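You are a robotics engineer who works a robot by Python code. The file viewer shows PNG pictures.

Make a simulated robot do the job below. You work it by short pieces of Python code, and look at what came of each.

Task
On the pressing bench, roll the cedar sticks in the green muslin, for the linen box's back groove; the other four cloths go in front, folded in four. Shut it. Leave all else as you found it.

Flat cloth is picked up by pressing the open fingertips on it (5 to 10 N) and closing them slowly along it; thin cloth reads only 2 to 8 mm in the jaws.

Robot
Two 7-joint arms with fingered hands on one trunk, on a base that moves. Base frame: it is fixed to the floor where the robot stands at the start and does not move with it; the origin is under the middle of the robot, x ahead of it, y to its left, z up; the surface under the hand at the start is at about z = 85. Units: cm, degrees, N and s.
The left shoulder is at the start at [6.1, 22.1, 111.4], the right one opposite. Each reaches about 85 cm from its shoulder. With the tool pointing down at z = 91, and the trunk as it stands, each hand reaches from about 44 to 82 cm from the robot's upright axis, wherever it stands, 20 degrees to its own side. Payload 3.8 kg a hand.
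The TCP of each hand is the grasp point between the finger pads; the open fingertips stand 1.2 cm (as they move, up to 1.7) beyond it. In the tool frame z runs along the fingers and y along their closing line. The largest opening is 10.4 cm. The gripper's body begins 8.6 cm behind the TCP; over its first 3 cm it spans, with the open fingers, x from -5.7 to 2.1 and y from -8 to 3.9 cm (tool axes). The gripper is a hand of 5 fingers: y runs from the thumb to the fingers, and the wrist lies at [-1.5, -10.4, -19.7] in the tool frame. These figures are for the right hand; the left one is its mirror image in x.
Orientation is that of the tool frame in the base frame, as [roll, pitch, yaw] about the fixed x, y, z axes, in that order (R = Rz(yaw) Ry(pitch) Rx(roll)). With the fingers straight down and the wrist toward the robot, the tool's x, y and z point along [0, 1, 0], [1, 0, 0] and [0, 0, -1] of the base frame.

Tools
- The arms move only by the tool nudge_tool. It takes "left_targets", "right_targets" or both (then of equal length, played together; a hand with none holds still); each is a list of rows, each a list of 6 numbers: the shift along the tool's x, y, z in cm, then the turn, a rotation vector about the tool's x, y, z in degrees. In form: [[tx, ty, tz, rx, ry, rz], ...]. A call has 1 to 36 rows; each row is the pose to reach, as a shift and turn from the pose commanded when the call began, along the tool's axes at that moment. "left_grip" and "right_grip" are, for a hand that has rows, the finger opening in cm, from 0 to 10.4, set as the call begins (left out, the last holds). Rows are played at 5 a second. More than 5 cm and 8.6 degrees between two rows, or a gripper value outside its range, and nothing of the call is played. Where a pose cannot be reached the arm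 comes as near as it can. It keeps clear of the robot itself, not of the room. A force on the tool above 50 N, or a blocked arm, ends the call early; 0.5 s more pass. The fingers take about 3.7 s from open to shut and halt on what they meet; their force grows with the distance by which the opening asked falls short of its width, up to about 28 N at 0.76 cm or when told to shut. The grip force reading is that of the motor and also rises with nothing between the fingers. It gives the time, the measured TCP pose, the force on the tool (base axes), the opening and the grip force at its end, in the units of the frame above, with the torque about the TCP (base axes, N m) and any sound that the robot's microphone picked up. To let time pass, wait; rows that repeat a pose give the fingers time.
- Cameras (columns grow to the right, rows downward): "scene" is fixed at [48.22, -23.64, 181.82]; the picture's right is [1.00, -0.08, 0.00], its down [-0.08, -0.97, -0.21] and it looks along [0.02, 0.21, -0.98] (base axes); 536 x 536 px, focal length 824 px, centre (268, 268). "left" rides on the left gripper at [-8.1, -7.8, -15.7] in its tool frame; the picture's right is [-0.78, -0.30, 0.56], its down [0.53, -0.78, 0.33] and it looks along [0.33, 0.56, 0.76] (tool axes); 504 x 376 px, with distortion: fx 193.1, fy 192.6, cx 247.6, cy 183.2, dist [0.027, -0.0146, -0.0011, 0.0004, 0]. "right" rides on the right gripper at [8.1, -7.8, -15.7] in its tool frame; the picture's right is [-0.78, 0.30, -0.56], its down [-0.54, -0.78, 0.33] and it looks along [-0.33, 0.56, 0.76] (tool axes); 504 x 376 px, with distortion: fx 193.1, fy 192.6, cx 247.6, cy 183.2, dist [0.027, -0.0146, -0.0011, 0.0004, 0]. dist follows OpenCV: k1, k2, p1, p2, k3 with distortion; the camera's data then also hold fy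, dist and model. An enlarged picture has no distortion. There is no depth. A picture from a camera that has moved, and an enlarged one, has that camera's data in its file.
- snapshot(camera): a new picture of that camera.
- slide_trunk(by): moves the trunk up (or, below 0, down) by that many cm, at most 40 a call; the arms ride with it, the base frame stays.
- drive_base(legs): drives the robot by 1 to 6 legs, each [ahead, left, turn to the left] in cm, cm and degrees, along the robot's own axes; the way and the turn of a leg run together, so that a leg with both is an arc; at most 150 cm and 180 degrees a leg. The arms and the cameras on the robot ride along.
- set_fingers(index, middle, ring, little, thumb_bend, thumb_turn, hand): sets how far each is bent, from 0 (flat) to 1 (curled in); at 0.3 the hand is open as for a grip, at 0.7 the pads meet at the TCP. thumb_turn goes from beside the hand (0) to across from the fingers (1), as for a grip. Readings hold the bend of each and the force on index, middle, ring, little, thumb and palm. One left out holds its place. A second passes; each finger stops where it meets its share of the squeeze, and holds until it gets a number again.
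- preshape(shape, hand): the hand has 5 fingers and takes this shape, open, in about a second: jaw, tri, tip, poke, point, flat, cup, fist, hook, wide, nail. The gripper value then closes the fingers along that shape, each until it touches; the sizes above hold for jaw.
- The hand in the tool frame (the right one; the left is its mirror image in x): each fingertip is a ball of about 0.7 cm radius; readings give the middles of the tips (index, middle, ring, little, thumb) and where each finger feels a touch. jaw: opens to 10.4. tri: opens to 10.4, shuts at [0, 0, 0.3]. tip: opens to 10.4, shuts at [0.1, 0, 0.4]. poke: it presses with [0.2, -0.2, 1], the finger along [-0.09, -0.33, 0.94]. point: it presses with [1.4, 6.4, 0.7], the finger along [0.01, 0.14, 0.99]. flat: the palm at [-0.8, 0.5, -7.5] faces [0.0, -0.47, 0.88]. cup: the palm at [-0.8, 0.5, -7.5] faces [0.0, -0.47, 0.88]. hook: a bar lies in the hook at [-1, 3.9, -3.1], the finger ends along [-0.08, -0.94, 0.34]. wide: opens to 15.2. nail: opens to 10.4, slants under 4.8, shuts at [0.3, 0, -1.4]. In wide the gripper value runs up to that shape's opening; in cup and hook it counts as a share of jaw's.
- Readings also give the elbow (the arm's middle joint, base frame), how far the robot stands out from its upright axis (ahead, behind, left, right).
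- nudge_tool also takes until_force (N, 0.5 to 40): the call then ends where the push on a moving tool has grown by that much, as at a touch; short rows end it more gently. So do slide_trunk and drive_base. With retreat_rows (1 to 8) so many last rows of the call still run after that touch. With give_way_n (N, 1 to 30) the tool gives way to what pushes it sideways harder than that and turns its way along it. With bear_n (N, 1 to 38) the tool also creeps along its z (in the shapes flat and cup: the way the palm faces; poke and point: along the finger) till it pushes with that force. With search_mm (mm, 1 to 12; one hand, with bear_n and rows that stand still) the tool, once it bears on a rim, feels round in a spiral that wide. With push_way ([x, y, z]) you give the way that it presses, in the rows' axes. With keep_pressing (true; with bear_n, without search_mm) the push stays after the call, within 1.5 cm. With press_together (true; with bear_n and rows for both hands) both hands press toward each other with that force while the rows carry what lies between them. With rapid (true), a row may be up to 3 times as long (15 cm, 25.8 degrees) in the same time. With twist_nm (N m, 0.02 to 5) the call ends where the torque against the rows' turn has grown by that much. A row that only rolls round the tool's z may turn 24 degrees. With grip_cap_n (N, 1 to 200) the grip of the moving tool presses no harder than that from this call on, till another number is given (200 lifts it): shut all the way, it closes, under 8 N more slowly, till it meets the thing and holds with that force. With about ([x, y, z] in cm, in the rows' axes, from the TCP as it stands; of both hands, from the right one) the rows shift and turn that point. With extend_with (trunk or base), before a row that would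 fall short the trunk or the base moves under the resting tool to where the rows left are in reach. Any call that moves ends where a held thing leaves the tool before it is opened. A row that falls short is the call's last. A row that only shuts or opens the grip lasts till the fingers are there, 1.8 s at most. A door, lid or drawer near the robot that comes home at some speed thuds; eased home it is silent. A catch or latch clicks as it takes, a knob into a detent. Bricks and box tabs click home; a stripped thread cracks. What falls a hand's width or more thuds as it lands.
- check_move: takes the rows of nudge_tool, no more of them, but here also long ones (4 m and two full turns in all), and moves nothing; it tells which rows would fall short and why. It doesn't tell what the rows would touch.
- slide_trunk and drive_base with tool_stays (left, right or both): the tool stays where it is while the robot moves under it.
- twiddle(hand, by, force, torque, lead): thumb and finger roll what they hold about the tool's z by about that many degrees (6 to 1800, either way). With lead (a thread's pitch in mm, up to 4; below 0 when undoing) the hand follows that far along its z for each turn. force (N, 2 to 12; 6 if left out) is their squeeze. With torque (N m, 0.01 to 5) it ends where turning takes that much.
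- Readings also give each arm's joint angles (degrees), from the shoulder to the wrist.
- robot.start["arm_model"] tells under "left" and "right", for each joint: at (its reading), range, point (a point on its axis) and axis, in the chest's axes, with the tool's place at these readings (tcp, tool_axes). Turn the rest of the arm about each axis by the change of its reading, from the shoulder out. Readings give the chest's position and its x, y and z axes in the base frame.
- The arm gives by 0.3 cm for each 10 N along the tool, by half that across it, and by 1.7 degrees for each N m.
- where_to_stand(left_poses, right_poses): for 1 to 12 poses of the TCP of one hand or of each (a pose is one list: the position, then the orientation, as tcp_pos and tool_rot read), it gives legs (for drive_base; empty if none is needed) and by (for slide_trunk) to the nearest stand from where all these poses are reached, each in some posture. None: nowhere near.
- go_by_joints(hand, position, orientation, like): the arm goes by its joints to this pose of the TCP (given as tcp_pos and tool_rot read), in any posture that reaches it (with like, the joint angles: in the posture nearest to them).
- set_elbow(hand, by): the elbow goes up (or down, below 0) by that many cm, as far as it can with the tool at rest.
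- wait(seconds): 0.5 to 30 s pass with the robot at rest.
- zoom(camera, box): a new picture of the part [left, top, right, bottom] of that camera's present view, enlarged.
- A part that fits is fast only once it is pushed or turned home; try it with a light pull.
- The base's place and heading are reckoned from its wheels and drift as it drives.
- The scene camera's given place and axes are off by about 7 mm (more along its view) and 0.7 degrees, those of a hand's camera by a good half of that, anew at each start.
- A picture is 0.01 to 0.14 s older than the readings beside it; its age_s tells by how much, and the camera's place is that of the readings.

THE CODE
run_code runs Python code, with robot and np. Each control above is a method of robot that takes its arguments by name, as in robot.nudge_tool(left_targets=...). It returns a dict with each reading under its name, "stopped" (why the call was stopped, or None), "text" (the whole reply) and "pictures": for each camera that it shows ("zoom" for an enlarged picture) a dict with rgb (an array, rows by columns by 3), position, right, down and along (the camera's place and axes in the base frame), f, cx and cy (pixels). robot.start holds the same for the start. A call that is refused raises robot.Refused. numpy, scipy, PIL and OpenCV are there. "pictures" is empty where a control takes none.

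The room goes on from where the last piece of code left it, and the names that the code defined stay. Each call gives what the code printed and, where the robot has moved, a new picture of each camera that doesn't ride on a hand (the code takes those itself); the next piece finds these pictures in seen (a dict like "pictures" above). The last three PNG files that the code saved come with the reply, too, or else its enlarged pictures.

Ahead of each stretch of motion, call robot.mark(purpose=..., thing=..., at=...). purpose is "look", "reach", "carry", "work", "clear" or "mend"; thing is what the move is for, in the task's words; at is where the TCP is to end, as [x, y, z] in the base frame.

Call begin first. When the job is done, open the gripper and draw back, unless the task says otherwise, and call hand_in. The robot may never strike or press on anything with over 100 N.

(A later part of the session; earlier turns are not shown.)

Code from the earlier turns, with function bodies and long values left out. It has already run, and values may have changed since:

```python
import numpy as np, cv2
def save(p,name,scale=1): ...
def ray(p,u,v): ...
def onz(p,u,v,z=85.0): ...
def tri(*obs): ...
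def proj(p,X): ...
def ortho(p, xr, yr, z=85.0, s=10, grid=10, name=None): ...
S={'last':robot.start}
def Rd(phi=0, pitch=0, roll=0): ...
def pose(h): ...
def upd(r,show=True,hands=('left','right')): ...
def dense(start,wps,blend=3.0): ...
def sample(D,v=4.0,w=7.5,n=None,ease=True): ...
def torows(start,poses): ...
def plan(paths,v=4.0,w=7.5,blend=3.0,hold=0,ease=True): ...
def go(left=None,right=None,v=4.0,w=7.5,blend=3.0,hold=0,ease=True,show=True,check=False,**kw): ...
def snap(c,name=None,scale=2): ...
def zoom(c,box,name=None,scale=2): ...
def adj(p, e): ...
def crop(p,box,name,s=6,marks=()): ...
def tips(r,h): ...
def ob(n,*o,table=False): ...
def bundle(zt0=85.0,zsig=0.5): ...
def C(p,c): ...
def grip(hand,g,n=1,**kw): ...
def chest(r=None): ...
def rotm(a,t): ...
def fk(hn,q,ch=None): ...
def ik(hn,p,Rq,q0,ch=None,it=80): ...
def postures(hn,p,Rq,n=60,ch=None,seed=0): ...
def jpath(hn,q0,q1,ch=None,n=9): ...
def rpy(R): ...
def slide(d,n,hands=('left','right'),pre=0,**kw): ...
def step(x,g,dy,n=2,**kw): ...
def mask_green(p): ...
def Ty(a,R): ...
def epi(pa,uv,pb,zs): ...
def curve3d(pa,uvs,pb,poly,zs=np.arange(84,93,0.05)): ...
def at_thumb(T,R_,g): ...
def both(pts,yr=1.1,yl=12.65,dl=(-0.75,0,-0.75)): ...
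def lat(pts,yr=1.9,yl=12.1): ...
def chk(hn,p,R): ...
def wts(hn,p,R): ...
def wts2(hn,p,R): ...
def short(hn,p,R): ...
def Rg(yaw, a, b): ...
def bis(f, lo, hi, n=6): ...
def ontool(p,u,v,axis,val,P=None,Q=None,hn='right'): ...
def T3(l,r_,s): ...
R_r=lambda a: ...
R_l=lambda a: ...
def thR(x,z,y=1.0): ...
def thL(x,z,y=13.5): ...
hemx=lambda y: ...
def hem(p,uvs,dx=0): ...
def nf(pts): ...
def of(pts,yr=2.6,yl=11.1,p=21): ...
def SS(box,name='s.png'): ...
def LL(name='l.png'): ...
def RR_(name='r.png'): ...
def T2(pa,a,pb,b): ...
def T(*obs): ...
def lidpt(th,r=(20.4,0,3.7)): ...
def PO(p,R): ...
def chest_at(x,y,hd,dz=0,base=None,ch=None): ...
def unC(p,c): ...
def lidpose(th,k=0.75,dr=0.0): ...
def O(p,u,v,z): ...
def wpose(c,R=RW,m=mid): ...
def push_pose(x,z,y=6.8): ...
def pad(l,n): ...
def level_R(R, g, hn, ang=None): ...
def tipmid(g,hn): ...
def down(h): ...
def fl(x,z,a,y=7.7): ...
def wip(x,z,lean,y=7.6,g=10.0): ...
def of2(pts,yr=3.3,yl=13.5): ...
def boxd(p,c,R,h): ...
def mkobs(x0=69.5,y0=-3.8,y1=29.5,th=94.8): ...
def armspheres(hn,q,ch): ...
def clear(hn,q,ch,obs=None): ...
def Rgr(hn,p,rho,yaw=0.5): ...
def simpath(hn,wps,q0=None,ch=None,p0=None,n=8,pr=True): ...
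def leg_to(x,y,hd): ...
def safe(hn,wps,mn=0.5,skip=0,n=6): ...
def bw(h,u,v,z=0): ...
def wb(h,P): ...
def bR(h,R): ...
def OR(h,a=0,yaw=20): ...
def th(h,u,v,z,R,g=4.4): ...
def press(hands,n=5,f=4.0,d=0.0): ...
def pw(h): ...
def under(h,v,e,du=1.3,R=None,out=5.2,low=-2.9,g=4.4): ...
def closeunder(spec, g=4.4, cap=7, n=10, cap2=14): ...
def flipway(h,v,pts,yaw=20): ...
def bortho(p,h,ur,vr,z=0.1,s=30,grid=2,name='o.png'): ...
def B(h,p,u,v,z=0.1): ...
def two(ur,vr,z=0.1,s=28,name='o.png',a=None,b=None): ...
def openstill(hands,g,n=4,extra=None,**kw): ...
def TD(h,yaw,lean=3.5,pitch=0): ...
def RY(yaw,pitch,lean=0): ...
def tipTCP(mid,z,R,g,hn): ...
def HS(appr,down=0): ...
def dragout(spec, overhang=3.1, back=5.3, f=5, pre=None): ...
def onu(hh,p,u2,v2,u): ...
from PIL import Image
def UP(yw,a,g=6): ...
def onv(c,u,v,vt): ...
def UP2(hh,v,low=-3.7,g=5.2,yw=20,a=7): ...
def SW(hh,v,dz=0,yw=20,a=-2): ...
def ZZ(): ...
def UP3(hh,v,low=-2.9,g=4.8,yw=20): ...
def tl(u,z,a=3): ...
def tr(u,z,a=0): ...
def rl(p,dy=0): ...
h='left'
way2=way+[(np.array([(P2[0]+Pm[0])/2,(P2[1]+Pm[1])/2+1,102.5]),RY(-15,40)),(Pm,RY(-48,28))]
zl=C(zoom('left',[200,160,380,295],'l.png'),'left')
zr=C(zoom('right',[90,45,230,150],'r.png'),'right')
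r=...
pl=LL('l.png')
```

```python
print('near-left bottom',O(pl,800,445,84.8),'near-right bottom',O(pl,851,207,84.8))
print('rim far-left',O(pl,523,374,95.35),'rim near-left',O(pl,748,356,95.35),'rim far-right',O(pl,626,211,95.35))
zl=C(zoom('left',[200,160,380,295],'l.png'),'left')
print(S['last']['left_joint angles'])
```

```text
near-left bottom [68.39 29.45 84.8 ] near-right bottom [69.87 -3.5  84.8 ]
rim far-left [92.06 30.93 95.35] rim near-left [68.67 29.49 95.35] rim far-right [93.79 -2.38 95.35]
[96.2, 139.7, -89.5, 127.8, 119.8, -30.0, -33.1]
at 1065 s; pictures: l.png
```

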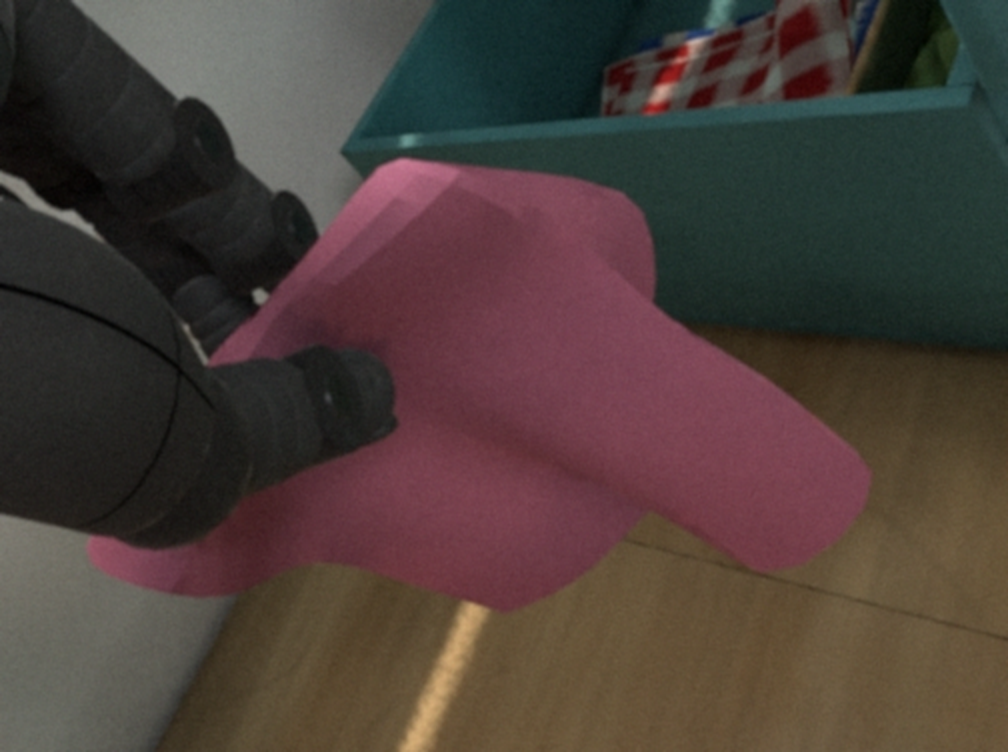

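```python
win=[(np.array([79.5,38.5,108.7]),RY(-72,27)),(np.array([84,26,108.5]),RY(-86,30)),(np.array([84.4,12,103.5]),RY(-87,30)),(np.array([84.6,3,98.5]),RY(-87,32))]
for ob in (mkobs(68.5,-3.2,29.8),mkobs(69.6,-3.2,30.6)):
    OBSB=ob
    print('in'); safe('left',win,0.5)
OBSB=mkobs(68.9,-3.2,30.2)
q=simpath('left',win)
for pit in (25,30,35,40):
    print(pit)
    arc=[(np.array([84.6,2,95.5]),RY(-87,pit)),(np.array([84.5,4.5,94.3]),RY(-87,pit)),(np.array([84.4,7,92.5]),RY(-87,min(pit,28))),(np.array([84.3,9,90.5]),RY(-87,20))]
    simpath('left',arc,q0=q,p0=win[-1])
```

```text
in
worst (4.7, 'fore', 'lid') err 0.0
in
worst (3.4, 'fore', 'lid') err 0.0
[ 79.5  38.5 108.7] [108. 110. -93.  98. 135. -53. -56.] 0.0 [ 46.  70. 117.] (15.9, 'flange', 'wall')
[ 84.   26.  108.5] [ 107.   84. -100.   76.  151.  -55.  -71.] 0.0 [ 56.  61. 119.] (8.9, 'adapt', 'wall')
[ 84.4  12.  103.5] [  99.   64. -101.   67.  158.  -43.  -75.] 0.0 [ 60.  52. 119.] (4.9, 'cam', 'lid')
[84.6  3.  98.5] [ 89.  47. -96.  51. 164. -40. -82.] 0.0 [ 61.  44. 116.] (4.1, 'fore', 'lid')
25
[84.6  2.  95.5] [  91.   41. -101.   44.  160.  -42.  -77.] 0.01 [ 61.  41. 116.] (2.0, 'fore', 'lid')
[84.5  4.5 94.3] [  89.   46. -101.   49.  161.  -40.  -79.] 0.0 [ 61.  43. 116.] (3.8, 'fore', 'lid')
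[84.4  7.  92.5] [  87.   50. -100.   52.  162.  -40.  -82.] 0.0 [ 61.  45. 115.] (4.1, 'cam', 'lid')
[84.3  9.  90.5] [  88.   51. -104.   53.  158.  -40.  -79.] 0.0 [ 61.  46. 115.] (4.0, 'cam', 'lid')
30
[84.6  2.  95.5] [ 87.  43. -96.  45. 164. -41. -84.] 0.0 [ 61.  42. 115.] (2.6, 'fore', 'lid')
[84.5  4.5 94.3] [ 85.  48. -95.  50. 164. -40. -85.] 0.0 [ 61.  44. 114.] (4.2, 'cam', 'lid')
[84.4  7.  92.5] [ 84.  51. -96.  53. 163. -40. -86.] 0.0 [ 61.  46. 114.] (4.1, 'cam', 'lid')
[84.3  9.  90.5] [  88.   51. -103.   53.  157.  -40.  -79.] 0.01 [ 61.  46. 115.] (4.0, 'cam', 'lid')
35
[84.6  2.  95.5] [ 81.  44. -87.  46. 164. -41. -88.] 0.01 [ 60.  42. 113.] (3.0, 'fore', 'lid')
[84.5  4.5 94.3] [ 78.  48. -85.  50. 164. -41. -90.] 0.0 [ 60.  45. 112.] (4.1, 'cam', 'lid')
[84.4  7.  92.5] [ 81.  51. -91.  53. 159. -41. -84.] 0.0 [ 60.  46. 113.] (4.1, 'cam', 'lid')
[84.3  9.  90.5] [ 85.  51. -97.  53. 152. -41. -77.] 0.01 [ 61.  46. 115.] (4.0, 'cam', 'lid')
40
[84.6  2.  95.5] [ 75.  44. -77.  45. 164. -42. -93.] 0.0 [ 60.  43. 111.] (3.3, 'fore', 'lid')
[84.5  4.5 94.3] [ 71.  48. -74.  49. 164. -42. -95.] 0.0 [ 60.  45. 110.] (3.2, 'wrist', 'lw')
[84.4  7.  92.5] [ 79.  51. -85.  53. 154. -41. -82.] 0.02 [ 60.  46. 113.] (4.1, 'cam', 'lid')
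[84.3  9.  90.5] [ 82.  51. -92.  53. 148. -42. -75.] 0.01 [ 60.  46. 114.] (4.0, 'cam', 'lid')
at 1065 s; pictures: none, as the robot has not moved
```

```python
win=[(np.array([79.5,38.5,108.7]),RY(-72,27)),(np.array([84,26,108.5]),RY(-86,30)),(np.array([84.4,13,104]),RY(-87,32)),(np.array([84.6,4,98.8]),RY(-87,36))]
ok=safe('left',win,2.0); r=go(left=win,check=True)
if ok and 'short' not in r['text']:
    r=go(left=win,v=3.0,w=6,blend=4)
    pl=LL('l0.png'); zl=C(zoom('left',[170,130,420,317],'l.png'),'left'); zs=SS([420,60,536,280],'s.png')
    print(S['last']['left_joint angles'])
```

```text
worst (4.5, 'cam', 'lid') err 0.01
14 rows: every row is in reach
left fingertips at the last pose, as now bent (base frame): [[83.8, 3.3, 98.7], [85.7, 3.6, 98.7], [87.4, 4.3, 98.7], [88.9, 4.8, 99.9], [83.9, 5.1, 97.5]]
t 1069.5 stopped: None
  left [84.61  3.98 98.76] [144.1   0.2   3.1] F [ 0.  -0.3  0.2] gap 0.0 gf 12.2 ff [0.1, 0.0, 0.0, 0.0, 0.0, 0.0]
  >> left joints allow a turn about the tool's z of: [20.0, -30.0]
[71.5, 48.0, -62.8, 53.1, 140.1, -43.7, -75.4]
at 1070 s; pictures: scene, l0.png, l.png, s.png
```

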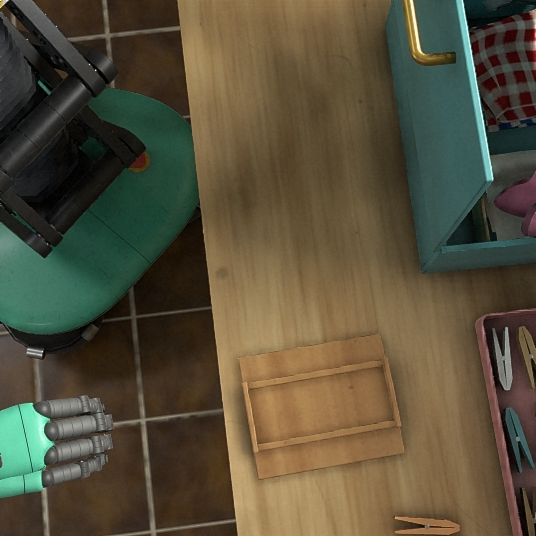

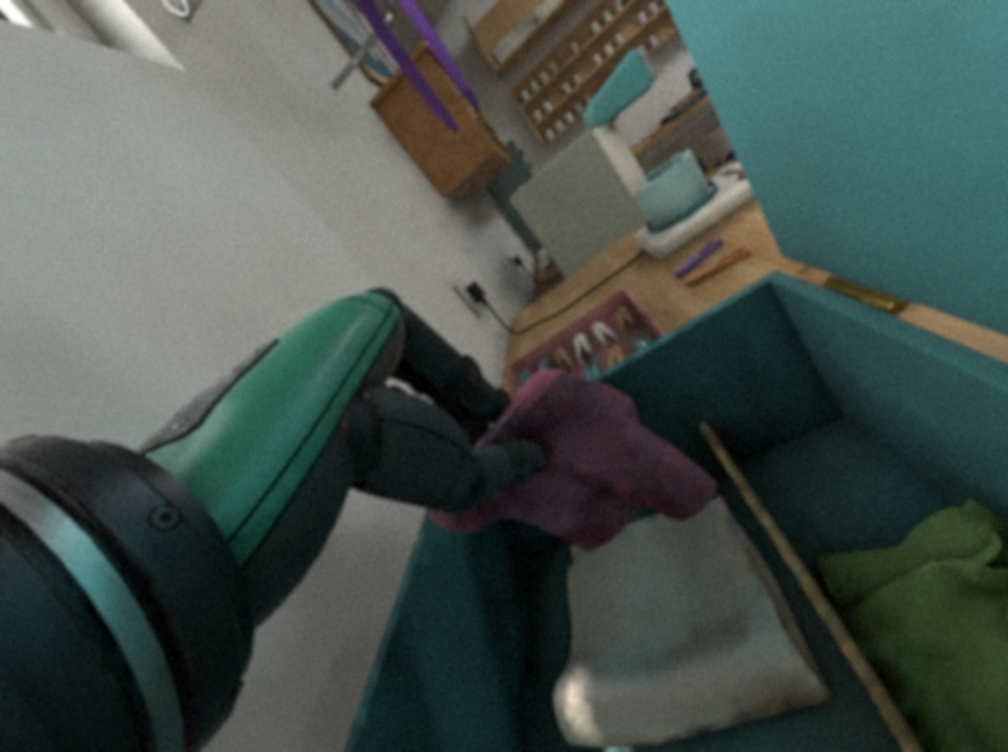

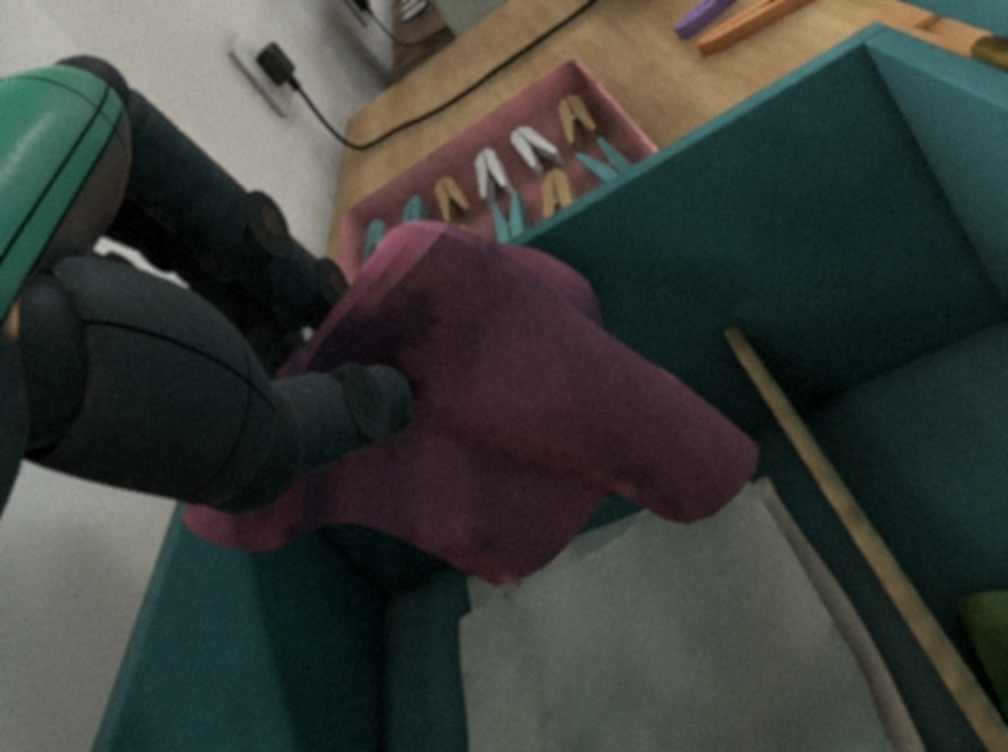

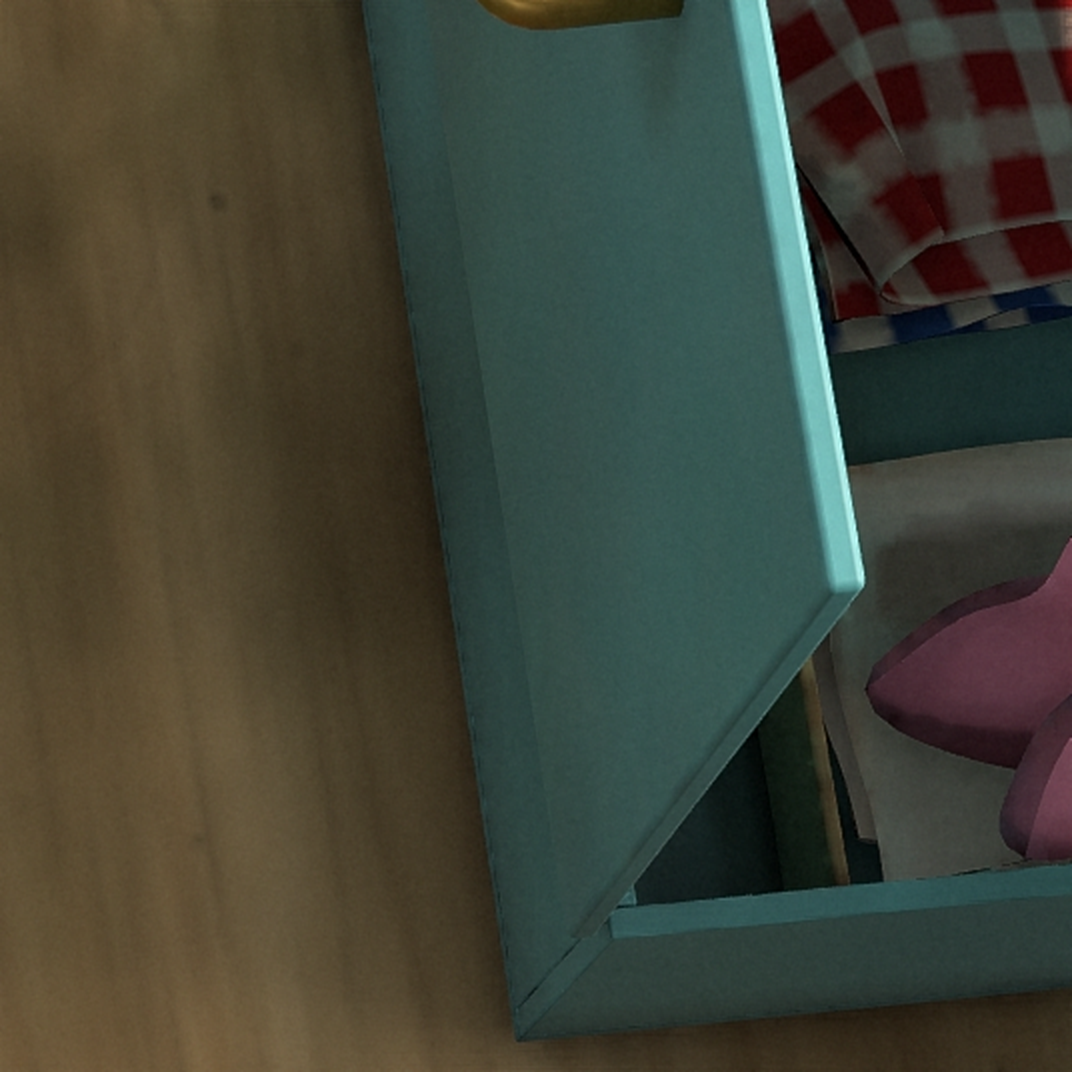

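```python
print('inner rim corner L',O(zl,868,42,95.35),' scene',O(zs,637,905,95.35), 'rim pt',O(zl,530,243,95.35))
print('divider end',O(zl,730,330,90),'floor corner far-right',O(zl,388,595,85.4))
print('white',O(zl,768,480,86.2),O(zl,470,578,86.2),O(zl,461,617,86.5),O(pl,828,697,86.5),O(pl,565,738,86.8))
print('far rim',O(zl,112,750,95.35),O(zl,180,520,95.35))
for z in (90,91,92): print(z,'lower spine end L',O(zl,757,460,z),'scene',O(zs,868,690,z),'other',O(zl,502,583,z),O(zl,686,521,z))
for z in (92,93,94,95): print(z,'upper spine end L',O(zl,590,295,z),'scene',O(zs,1003,820,z))
print('stack end',O(zs,835,350,86.3),O(zs,1070,320,86.3),'white fold',O(zs,850,465,86.5),O(zs,1070,438,86.5))
```

```text
inner rim corner L [70.01 -2.87 95.35]  scene [70.35 -3.08 95.35] rim pt [80.17 -2.07 95.35]
divider end [76.72 -1.28 90.  ] floor corner far-right [92.52 -0.95 85.4 ]
white [78.04  0.81 86.2 ] [88.33  0.37 86.2 ] [88.56  1.98 86.5 ] [77.74 10.78 86.5 ] [88.86 10.86 86.8 ]
far rim [92.62  9.66 95.35] [93.14  2.79 95.35]
90 lower spine end L [77.65  3.5  90.  ] scene [77.92  3.02 90.  ] other [85.03  4.34 90.  ] [79.78  4.47 90.  ]
91 lower spine end L [77.54  4.42 91.  ] scene [77.6   2.73 91.  ] other [84.49  5.21 91.  ] [79.55  5.33 91.  ]
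92 lower spine end L [77.43  5.34 92.  ] scene [77.27  2.44 92.  ] other [83.94  6.08 92.  ] [79.31  6.2  92.  ]
92 upper spine end L [79.82 -3.18 92.  ] scene [79.96 -0.92 92.  ]
93 upper spine end L [79.55 -1.69 93.  ] scene [79.6  -1.17 93.  ]
94 upper spine end L [79.28 -0.2  94.  ] scene [79.24 -1.42 94.  ]
95 upper spine end L [79.01  1.29 95.  ] scene [78.89 -1.67 95.  ]
stack end [79.56 13.07 86.3 ] [85.65 13.44 86.3 ] white fold [79.45  9.92 86.5 ] [85.09 10.22 86.5 ]
at 1070 s; pictures: none, as the robot has not moved
```

```python
arc=[(np.array([85.3,2.9,97.6]),RY(-87,38)),(np.array([85.3,2.9,95.5]),RY(-87,38)),(np.array([85.2,5.7,94.1]),RY(-87,35)),(np.array([85.1,7.3,92.8]),RY(-87,30))]
ok=safe('left',arc,1.8); r=go(left=arc,check=True)
if ok and 'short' not in r['text']:
    r=go(left=arc,v=1.4,w=4,blend=0.8,until_force=4)
    pl=LL('l0.png'); zl=C(zoom('left',[170,130,420,317],'l.png'),'left'); zs=SS([420,60,536,280],'s.png')
```

```text
worst (3.2, 'fore', 'lid') err 0.01
4 rows: every row is in reach
left fingertips at the last pose, as now bent (base frame): [[84.4, 6.6, 92.7], [86.2, 7.0, 92.7], [87.9, 7.6, 92.8], [89.4, 7.9, 94.0], [84.3, 8.4, 91.7]]
t 1073.6 stopped: None
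  left [85.14  7.24 92.8 ] [149.9  -0.4   2.8] F [0.4 0.1 0.2] gap 0.0 gf 12.5 ff [0.0, 0.0, 0.0, 0.1, 0.0, 0.0]
  >> left joints allow a turn about the tool's z of: [20.0, -30.0]
at 1074 s; pictures: scene, l0.png, l.png, s.png
```

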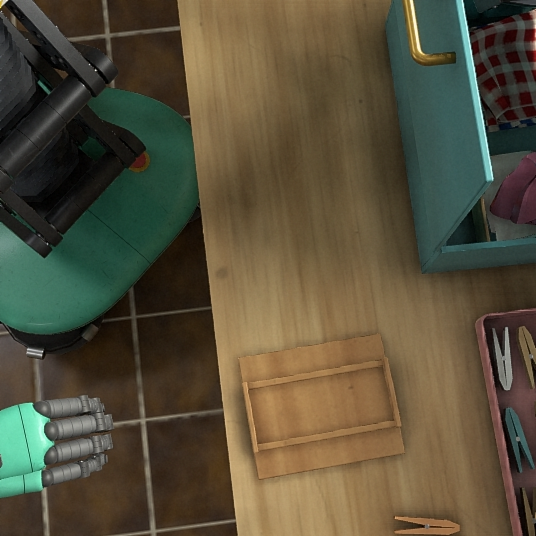

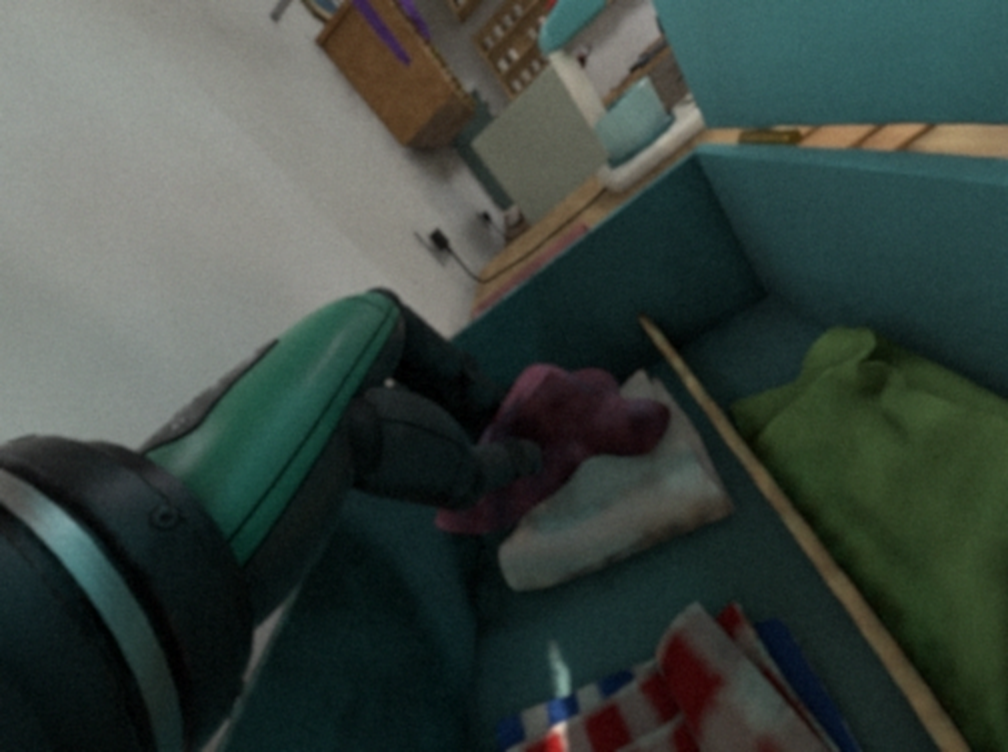

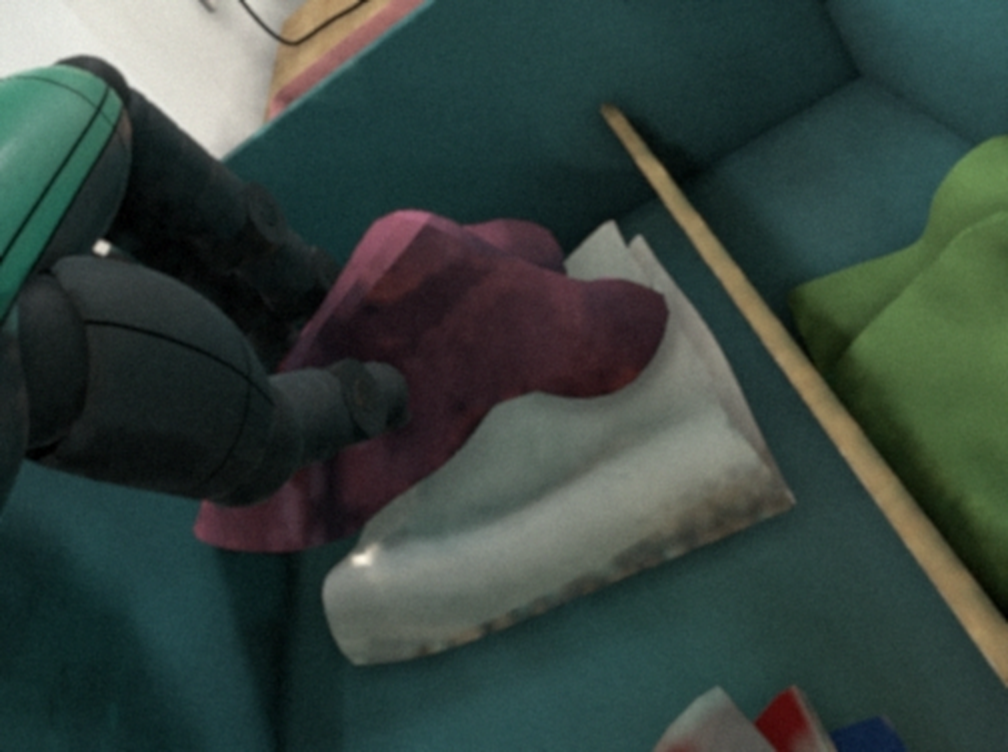

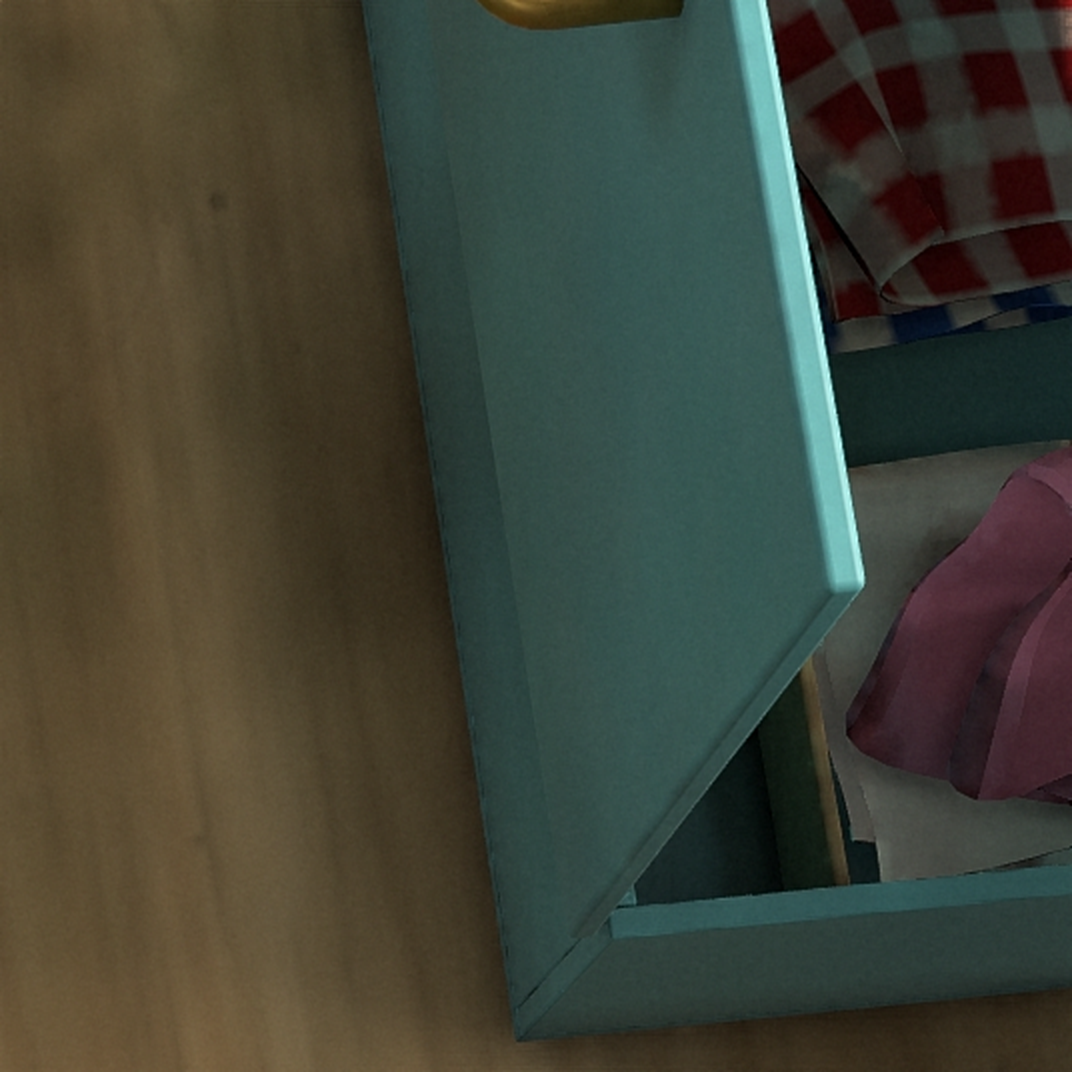

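```python
for pit in (22,26,30):
    print(pit); safe('left',[(np.array([85.0,8.8,90.9]),RY(-87,pit+2)),(np.array([85.0,9.4,89.6]),RY(-87,pit)),(np.array([85.0,11,91]),RY(-87,pit-8))],1.5)
arc=[(np.array([85.0,8.8,90.9]),RY(-87,27)),(np.array([85.0,9.4,89.7]),RY(-87,25))]
ok=safe('left',arc,1.8); r=go(left=arc,check=True)
if ok and 'short' not in r['text']:
    r=go(left=arc,v=1.2,w=3,blend=0.8,until_force=3)
    pl=LL('l0.png'); zl=C(zoom('left',[170,130,420,317],'l.png'),'left'); zs=SS([420,60,536,280],'s.png')
    print(tips(S['last'],'left').round(1))
```

```text
22
worst (3.3, 'flange', 'far') err 0.02
26
worst (2.3, 'wrist', 'lw') err 0.02
30
worst (0.8, 'wrist', 'lw') err 0.02
worst (2.7, 'wrist', 'lw') err 0.0
1 rows: every row is in reach
left fingertips at the last pose, as now bent (base frame): [[84.4, 8.6, 89.6], [86.1, 9.2, 89.5], [87.7, 9.8, 89.7], [89.2, 10.0, 90.9], [84.2, 10.6, 88.8]]
t 1075.7 stopped: None
  left [84.9   9.42 89.82] [154.9   0.1   3.2] F [ 0.5 -0.3  2.7] gap 0.0 gf 12.3 ff [0.0, 0.0, 0.0, 0.0, 0.1, 0.0]
  >> left joints allow a turn about the tool's z of: [20.0, -30.0]
[[84.4  8.6 89.6]
 [85.9  9.2 89.6]
 [87.7  9.8 89.7]
 [89.2 10.  91. ]
 [84.2 10.7 88.7]]
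at 1076 s; pictures: scene, l0.png, l.png, s.png
```

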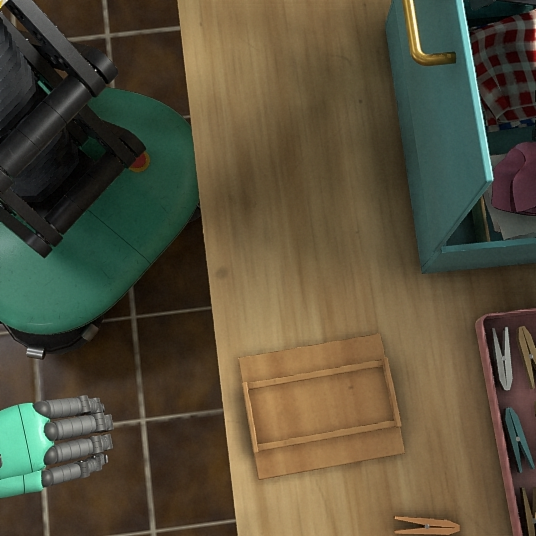

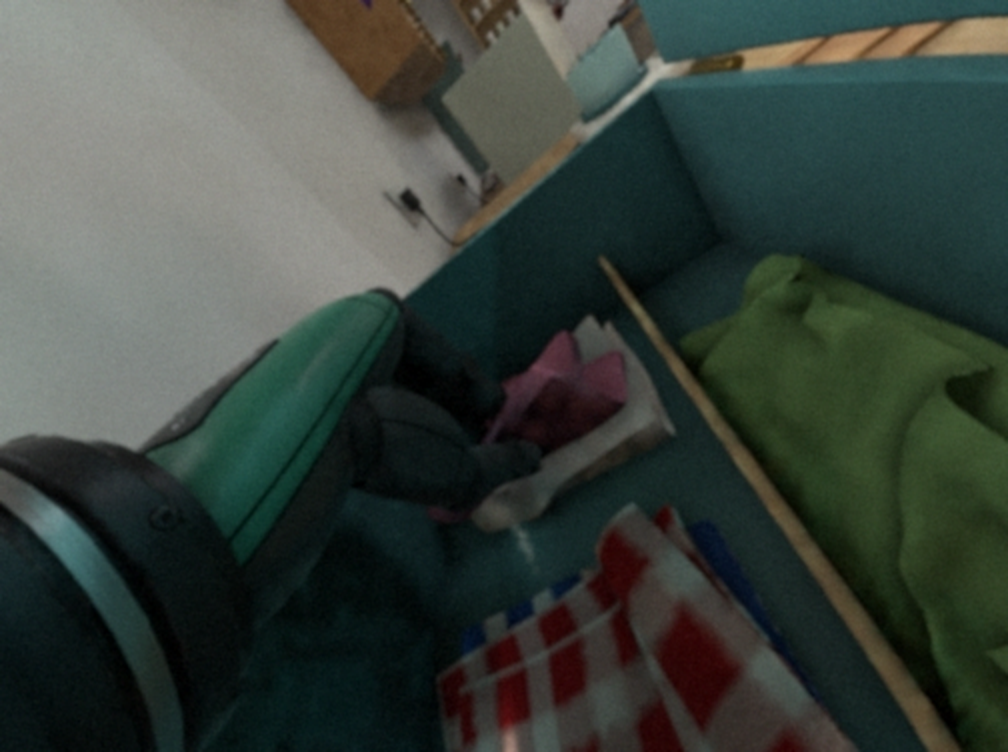

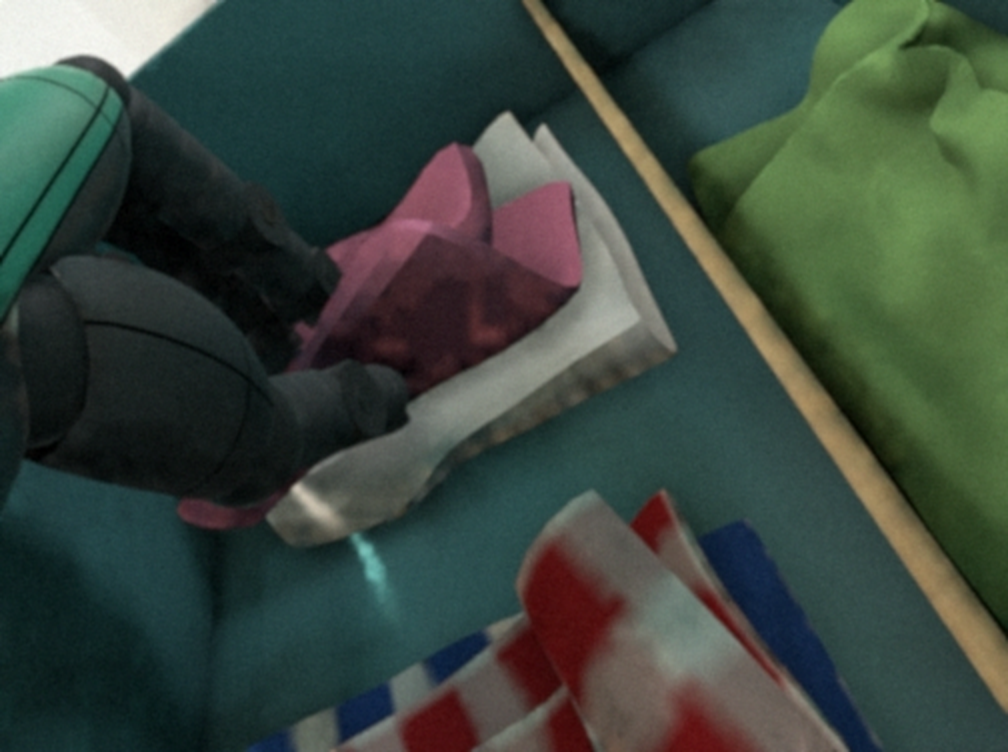

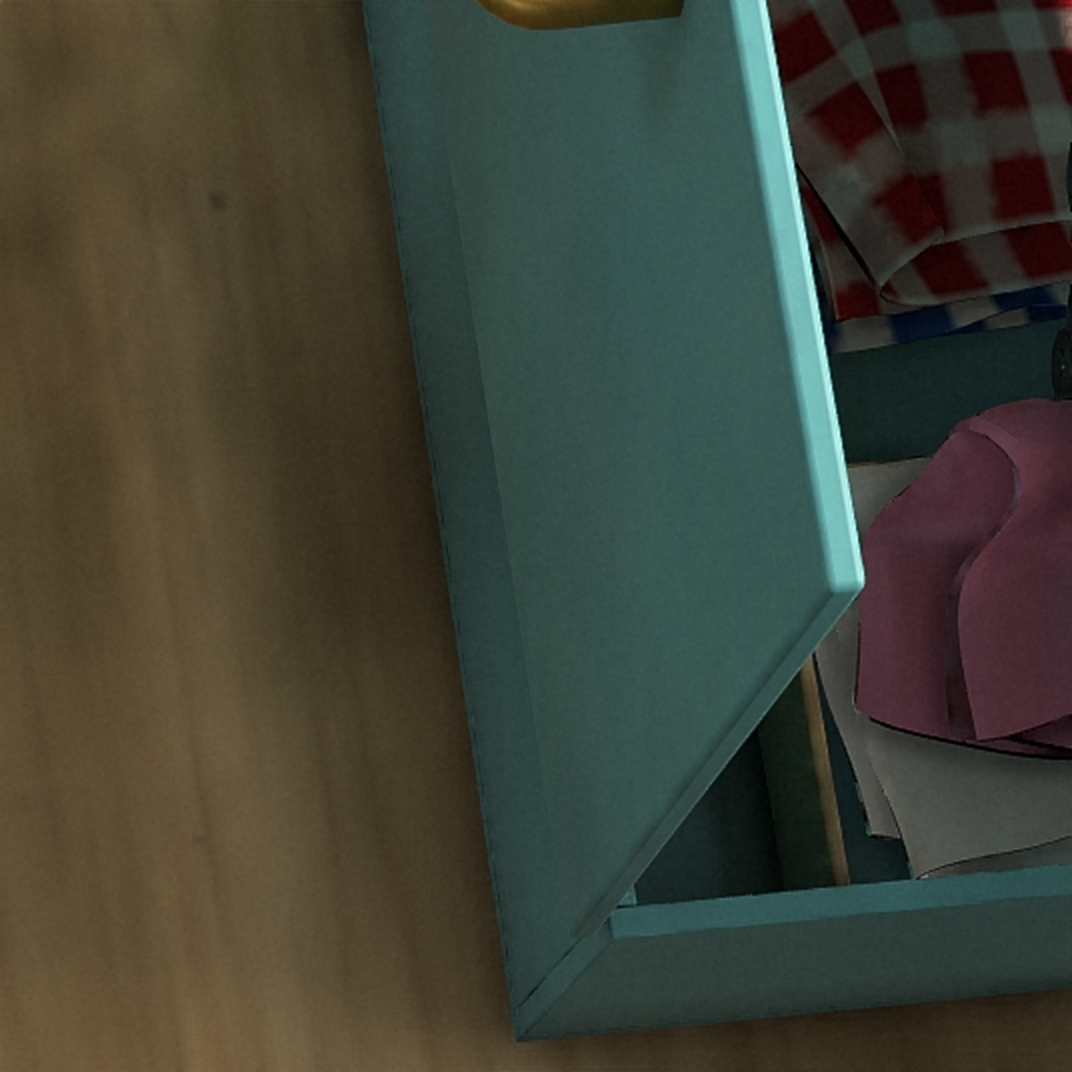

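```python
P0,Q0_=pose(h); t0=tips(S['last'],h)[4]; n=9; G=5.0; rows=[]
for i in range(1,n+1):
    s=i/n; gi=0.7+(G-0.7)*min(1,s*1.1)
    t=t0+np.array([0,4.4*s,0.9*s+2.4*s*s])
    R=RY(-87,25-10*s); rows.append((at_thumb(t,R,gi),R))
print(np.round([r_[0] for r_ in rows],1))
ok=safe('left',rows[1::2]+rows[-1:],1.8)
if ok:
    robot.mark(purpose='clear',thing='pink cloth',at=list(map(float,rows[-1][0])))
    r=upd(robot.nudge_tool(left_targets=torows((P0,Q0_),rows),left_grip=G),True,(h,))
    pl=LL('l0.png'); zl=C(zoom('left',[170,130,420,317],'l.png'),'left'); zs=SS([420,60,536,280],'s.png')
    print(tips(S['last'],'left').round(1))
```

```text
[[84.3 10.  89.7]
 [84.3 10.2 89.9]
 [84.3 10.5 90.2]
 [84.3 10.7 90.6]
 [84.3 10.9 91. ]
 [84.3 11.1 91.5]
 [84.3 11.4 92. ]
 [84.4 11.6 92.6]
 [84.4 12.  93.1]]
worst (2.9, 'wrist', 'lw') err 0.0
t 1077.8 stopped: None
  left [84.48 12.05 93.13] [164.9   0.2   3. ] F [ 0.  -0.4  0.1] gap 5.07 gf 0.0 ff [0.0, 0.0, 0.0, 0.0, 0.0, 0.1]
  >> left joints allow a turn about the tool's z of: [20.0, -30.0]
[[84.1  8.8 93.6]
 [85.8  8.8 93.6]
 [87.4  9.2 93.9]
 [88.9  9.3 95.1]
 [84.3 15.1 92. ]]
at 1078 s; pictures: scene, l0.png, l.png, s.png
```

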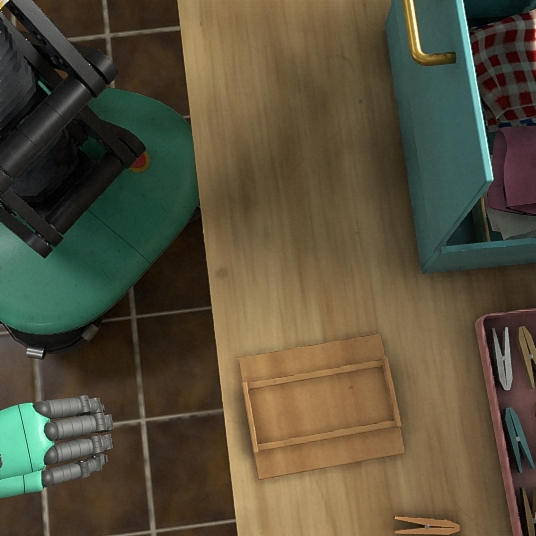

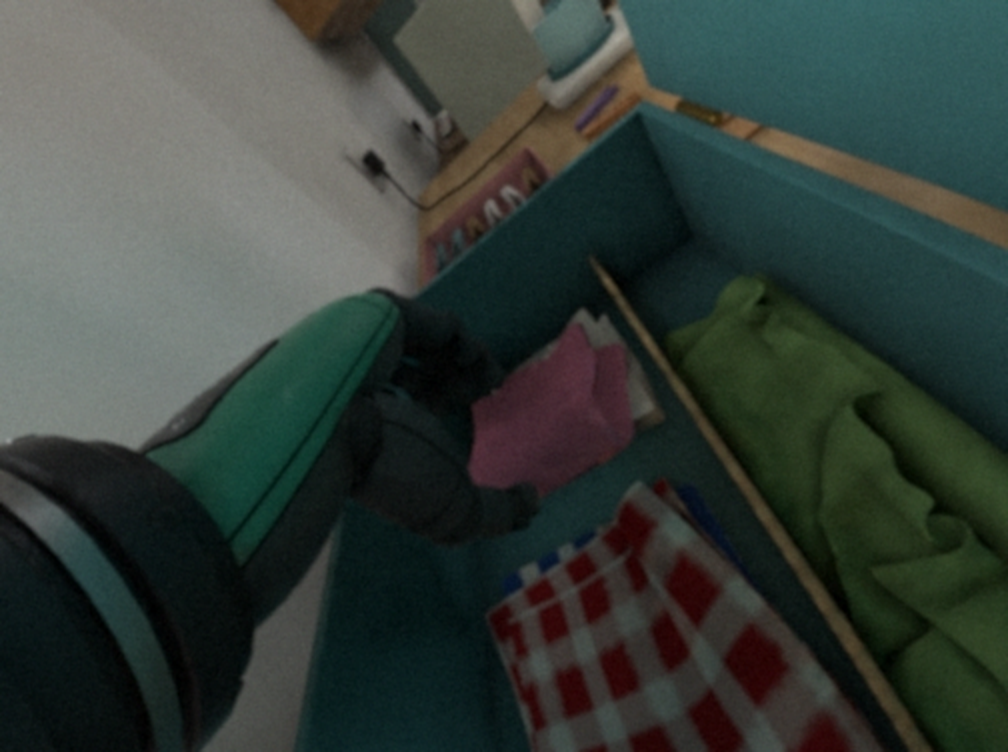

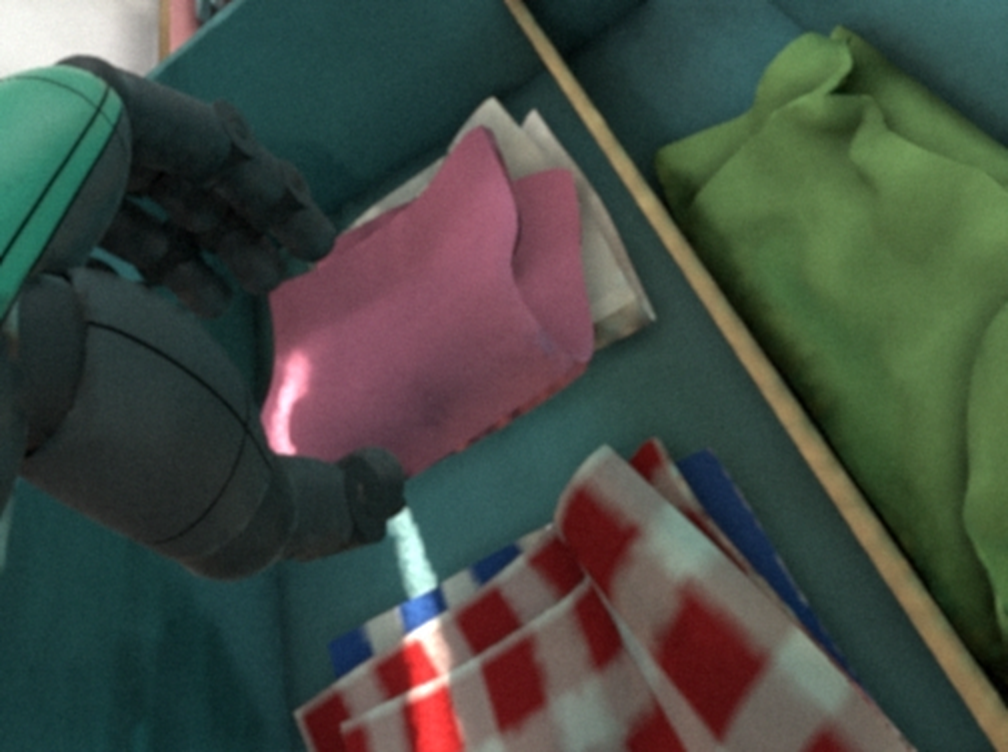

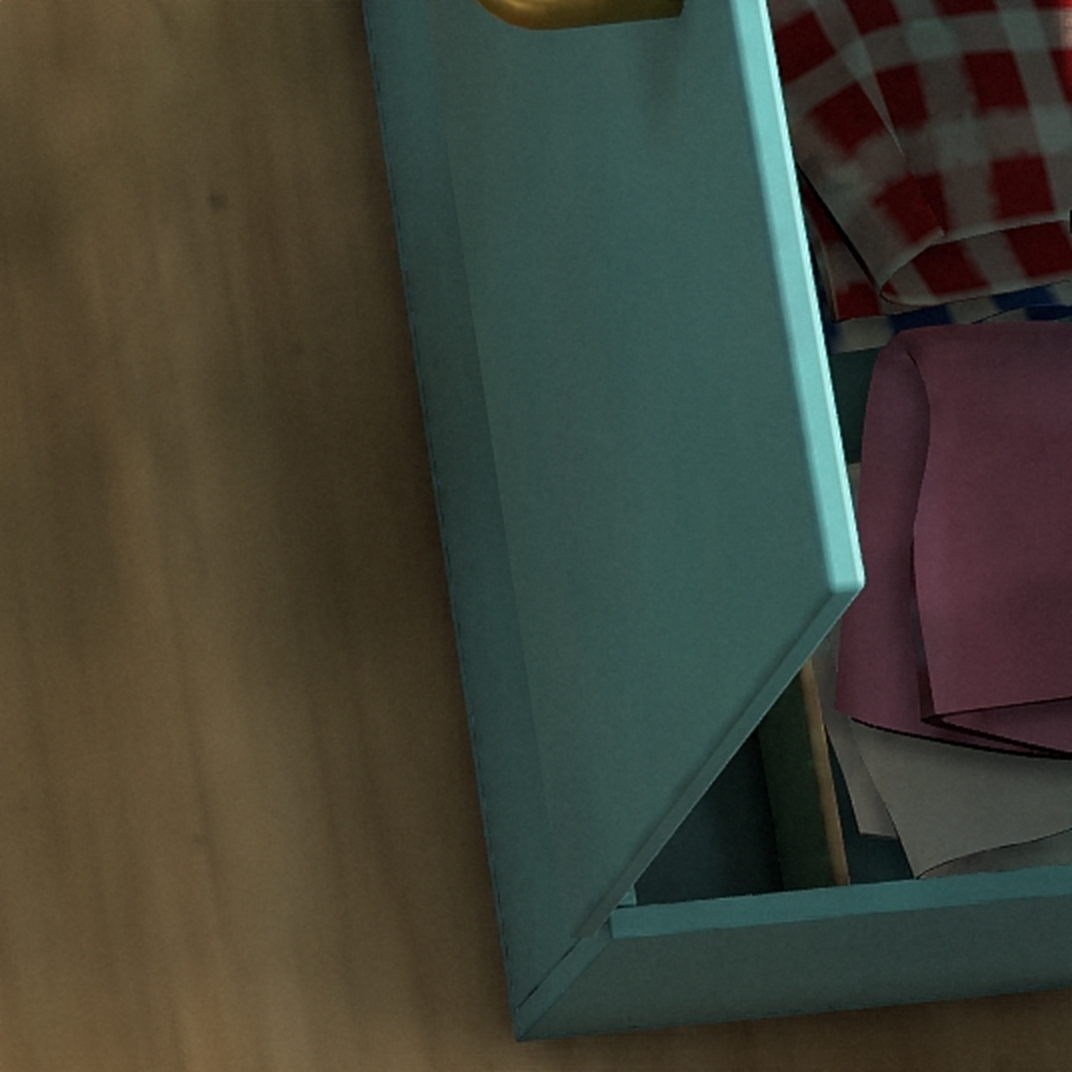

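```python
ex=[(np.array([84.3,16,97.5]),RY(-88,6)),(np.array([83.8,22,101.5]),RY(-88,0))]
ok=safe('left',ex,1.8); r=go(left=ex,check=True)
if ok and 'short' not in r['text']:
    robot.mark(purpose='clear',thing='linen box',at=[73,46,106])
    r=go(left=ex,v=3,w=6,blend=3)
    pl=LL('l0.png'); zl=C(zoom('left',[220,70,480,265],'l.png'),'left'); zl2=C(zoom('left',[244,180,504,375],'l2.png'),'left')
    for z_,n_ in ((zl,'l.png'),(zl2,'l2.png')):
        im=np.array(z_['rgb']).astype(float); Image.fromarray((255*(im/255)**0.75).astype(np.uint8)).resize((1008,752),Image.BICUBIC).save(n_)
```

```text
worst (4.7, 'cam', 'lid') err 0.03
5 rows: every row is in reach
left fingertips at the last pose, as now bent (base frame): [[83.3, 18.7, 101.1], [85.0, 18.7, 101.1], [86.7, 18.9, 101.5], [88.2, 18.7, 102.7], [83.6, 25.3, 101.2]]
t 1079.4 stopped: None
  left [ 83.75  21.98 101.44] [180.   -0.4   2.2] F [-0.1  0.   0.2] gap 5.07 gf 0.0 ff [0.0, 0.0, 0.0, 0.1, 0.1, 0.0]
  >> left joints allow a turn about the tool's z of: [40.0, -180.0]
at 1079 s; pictures: scene, l0.png, l.png, l2.png
```

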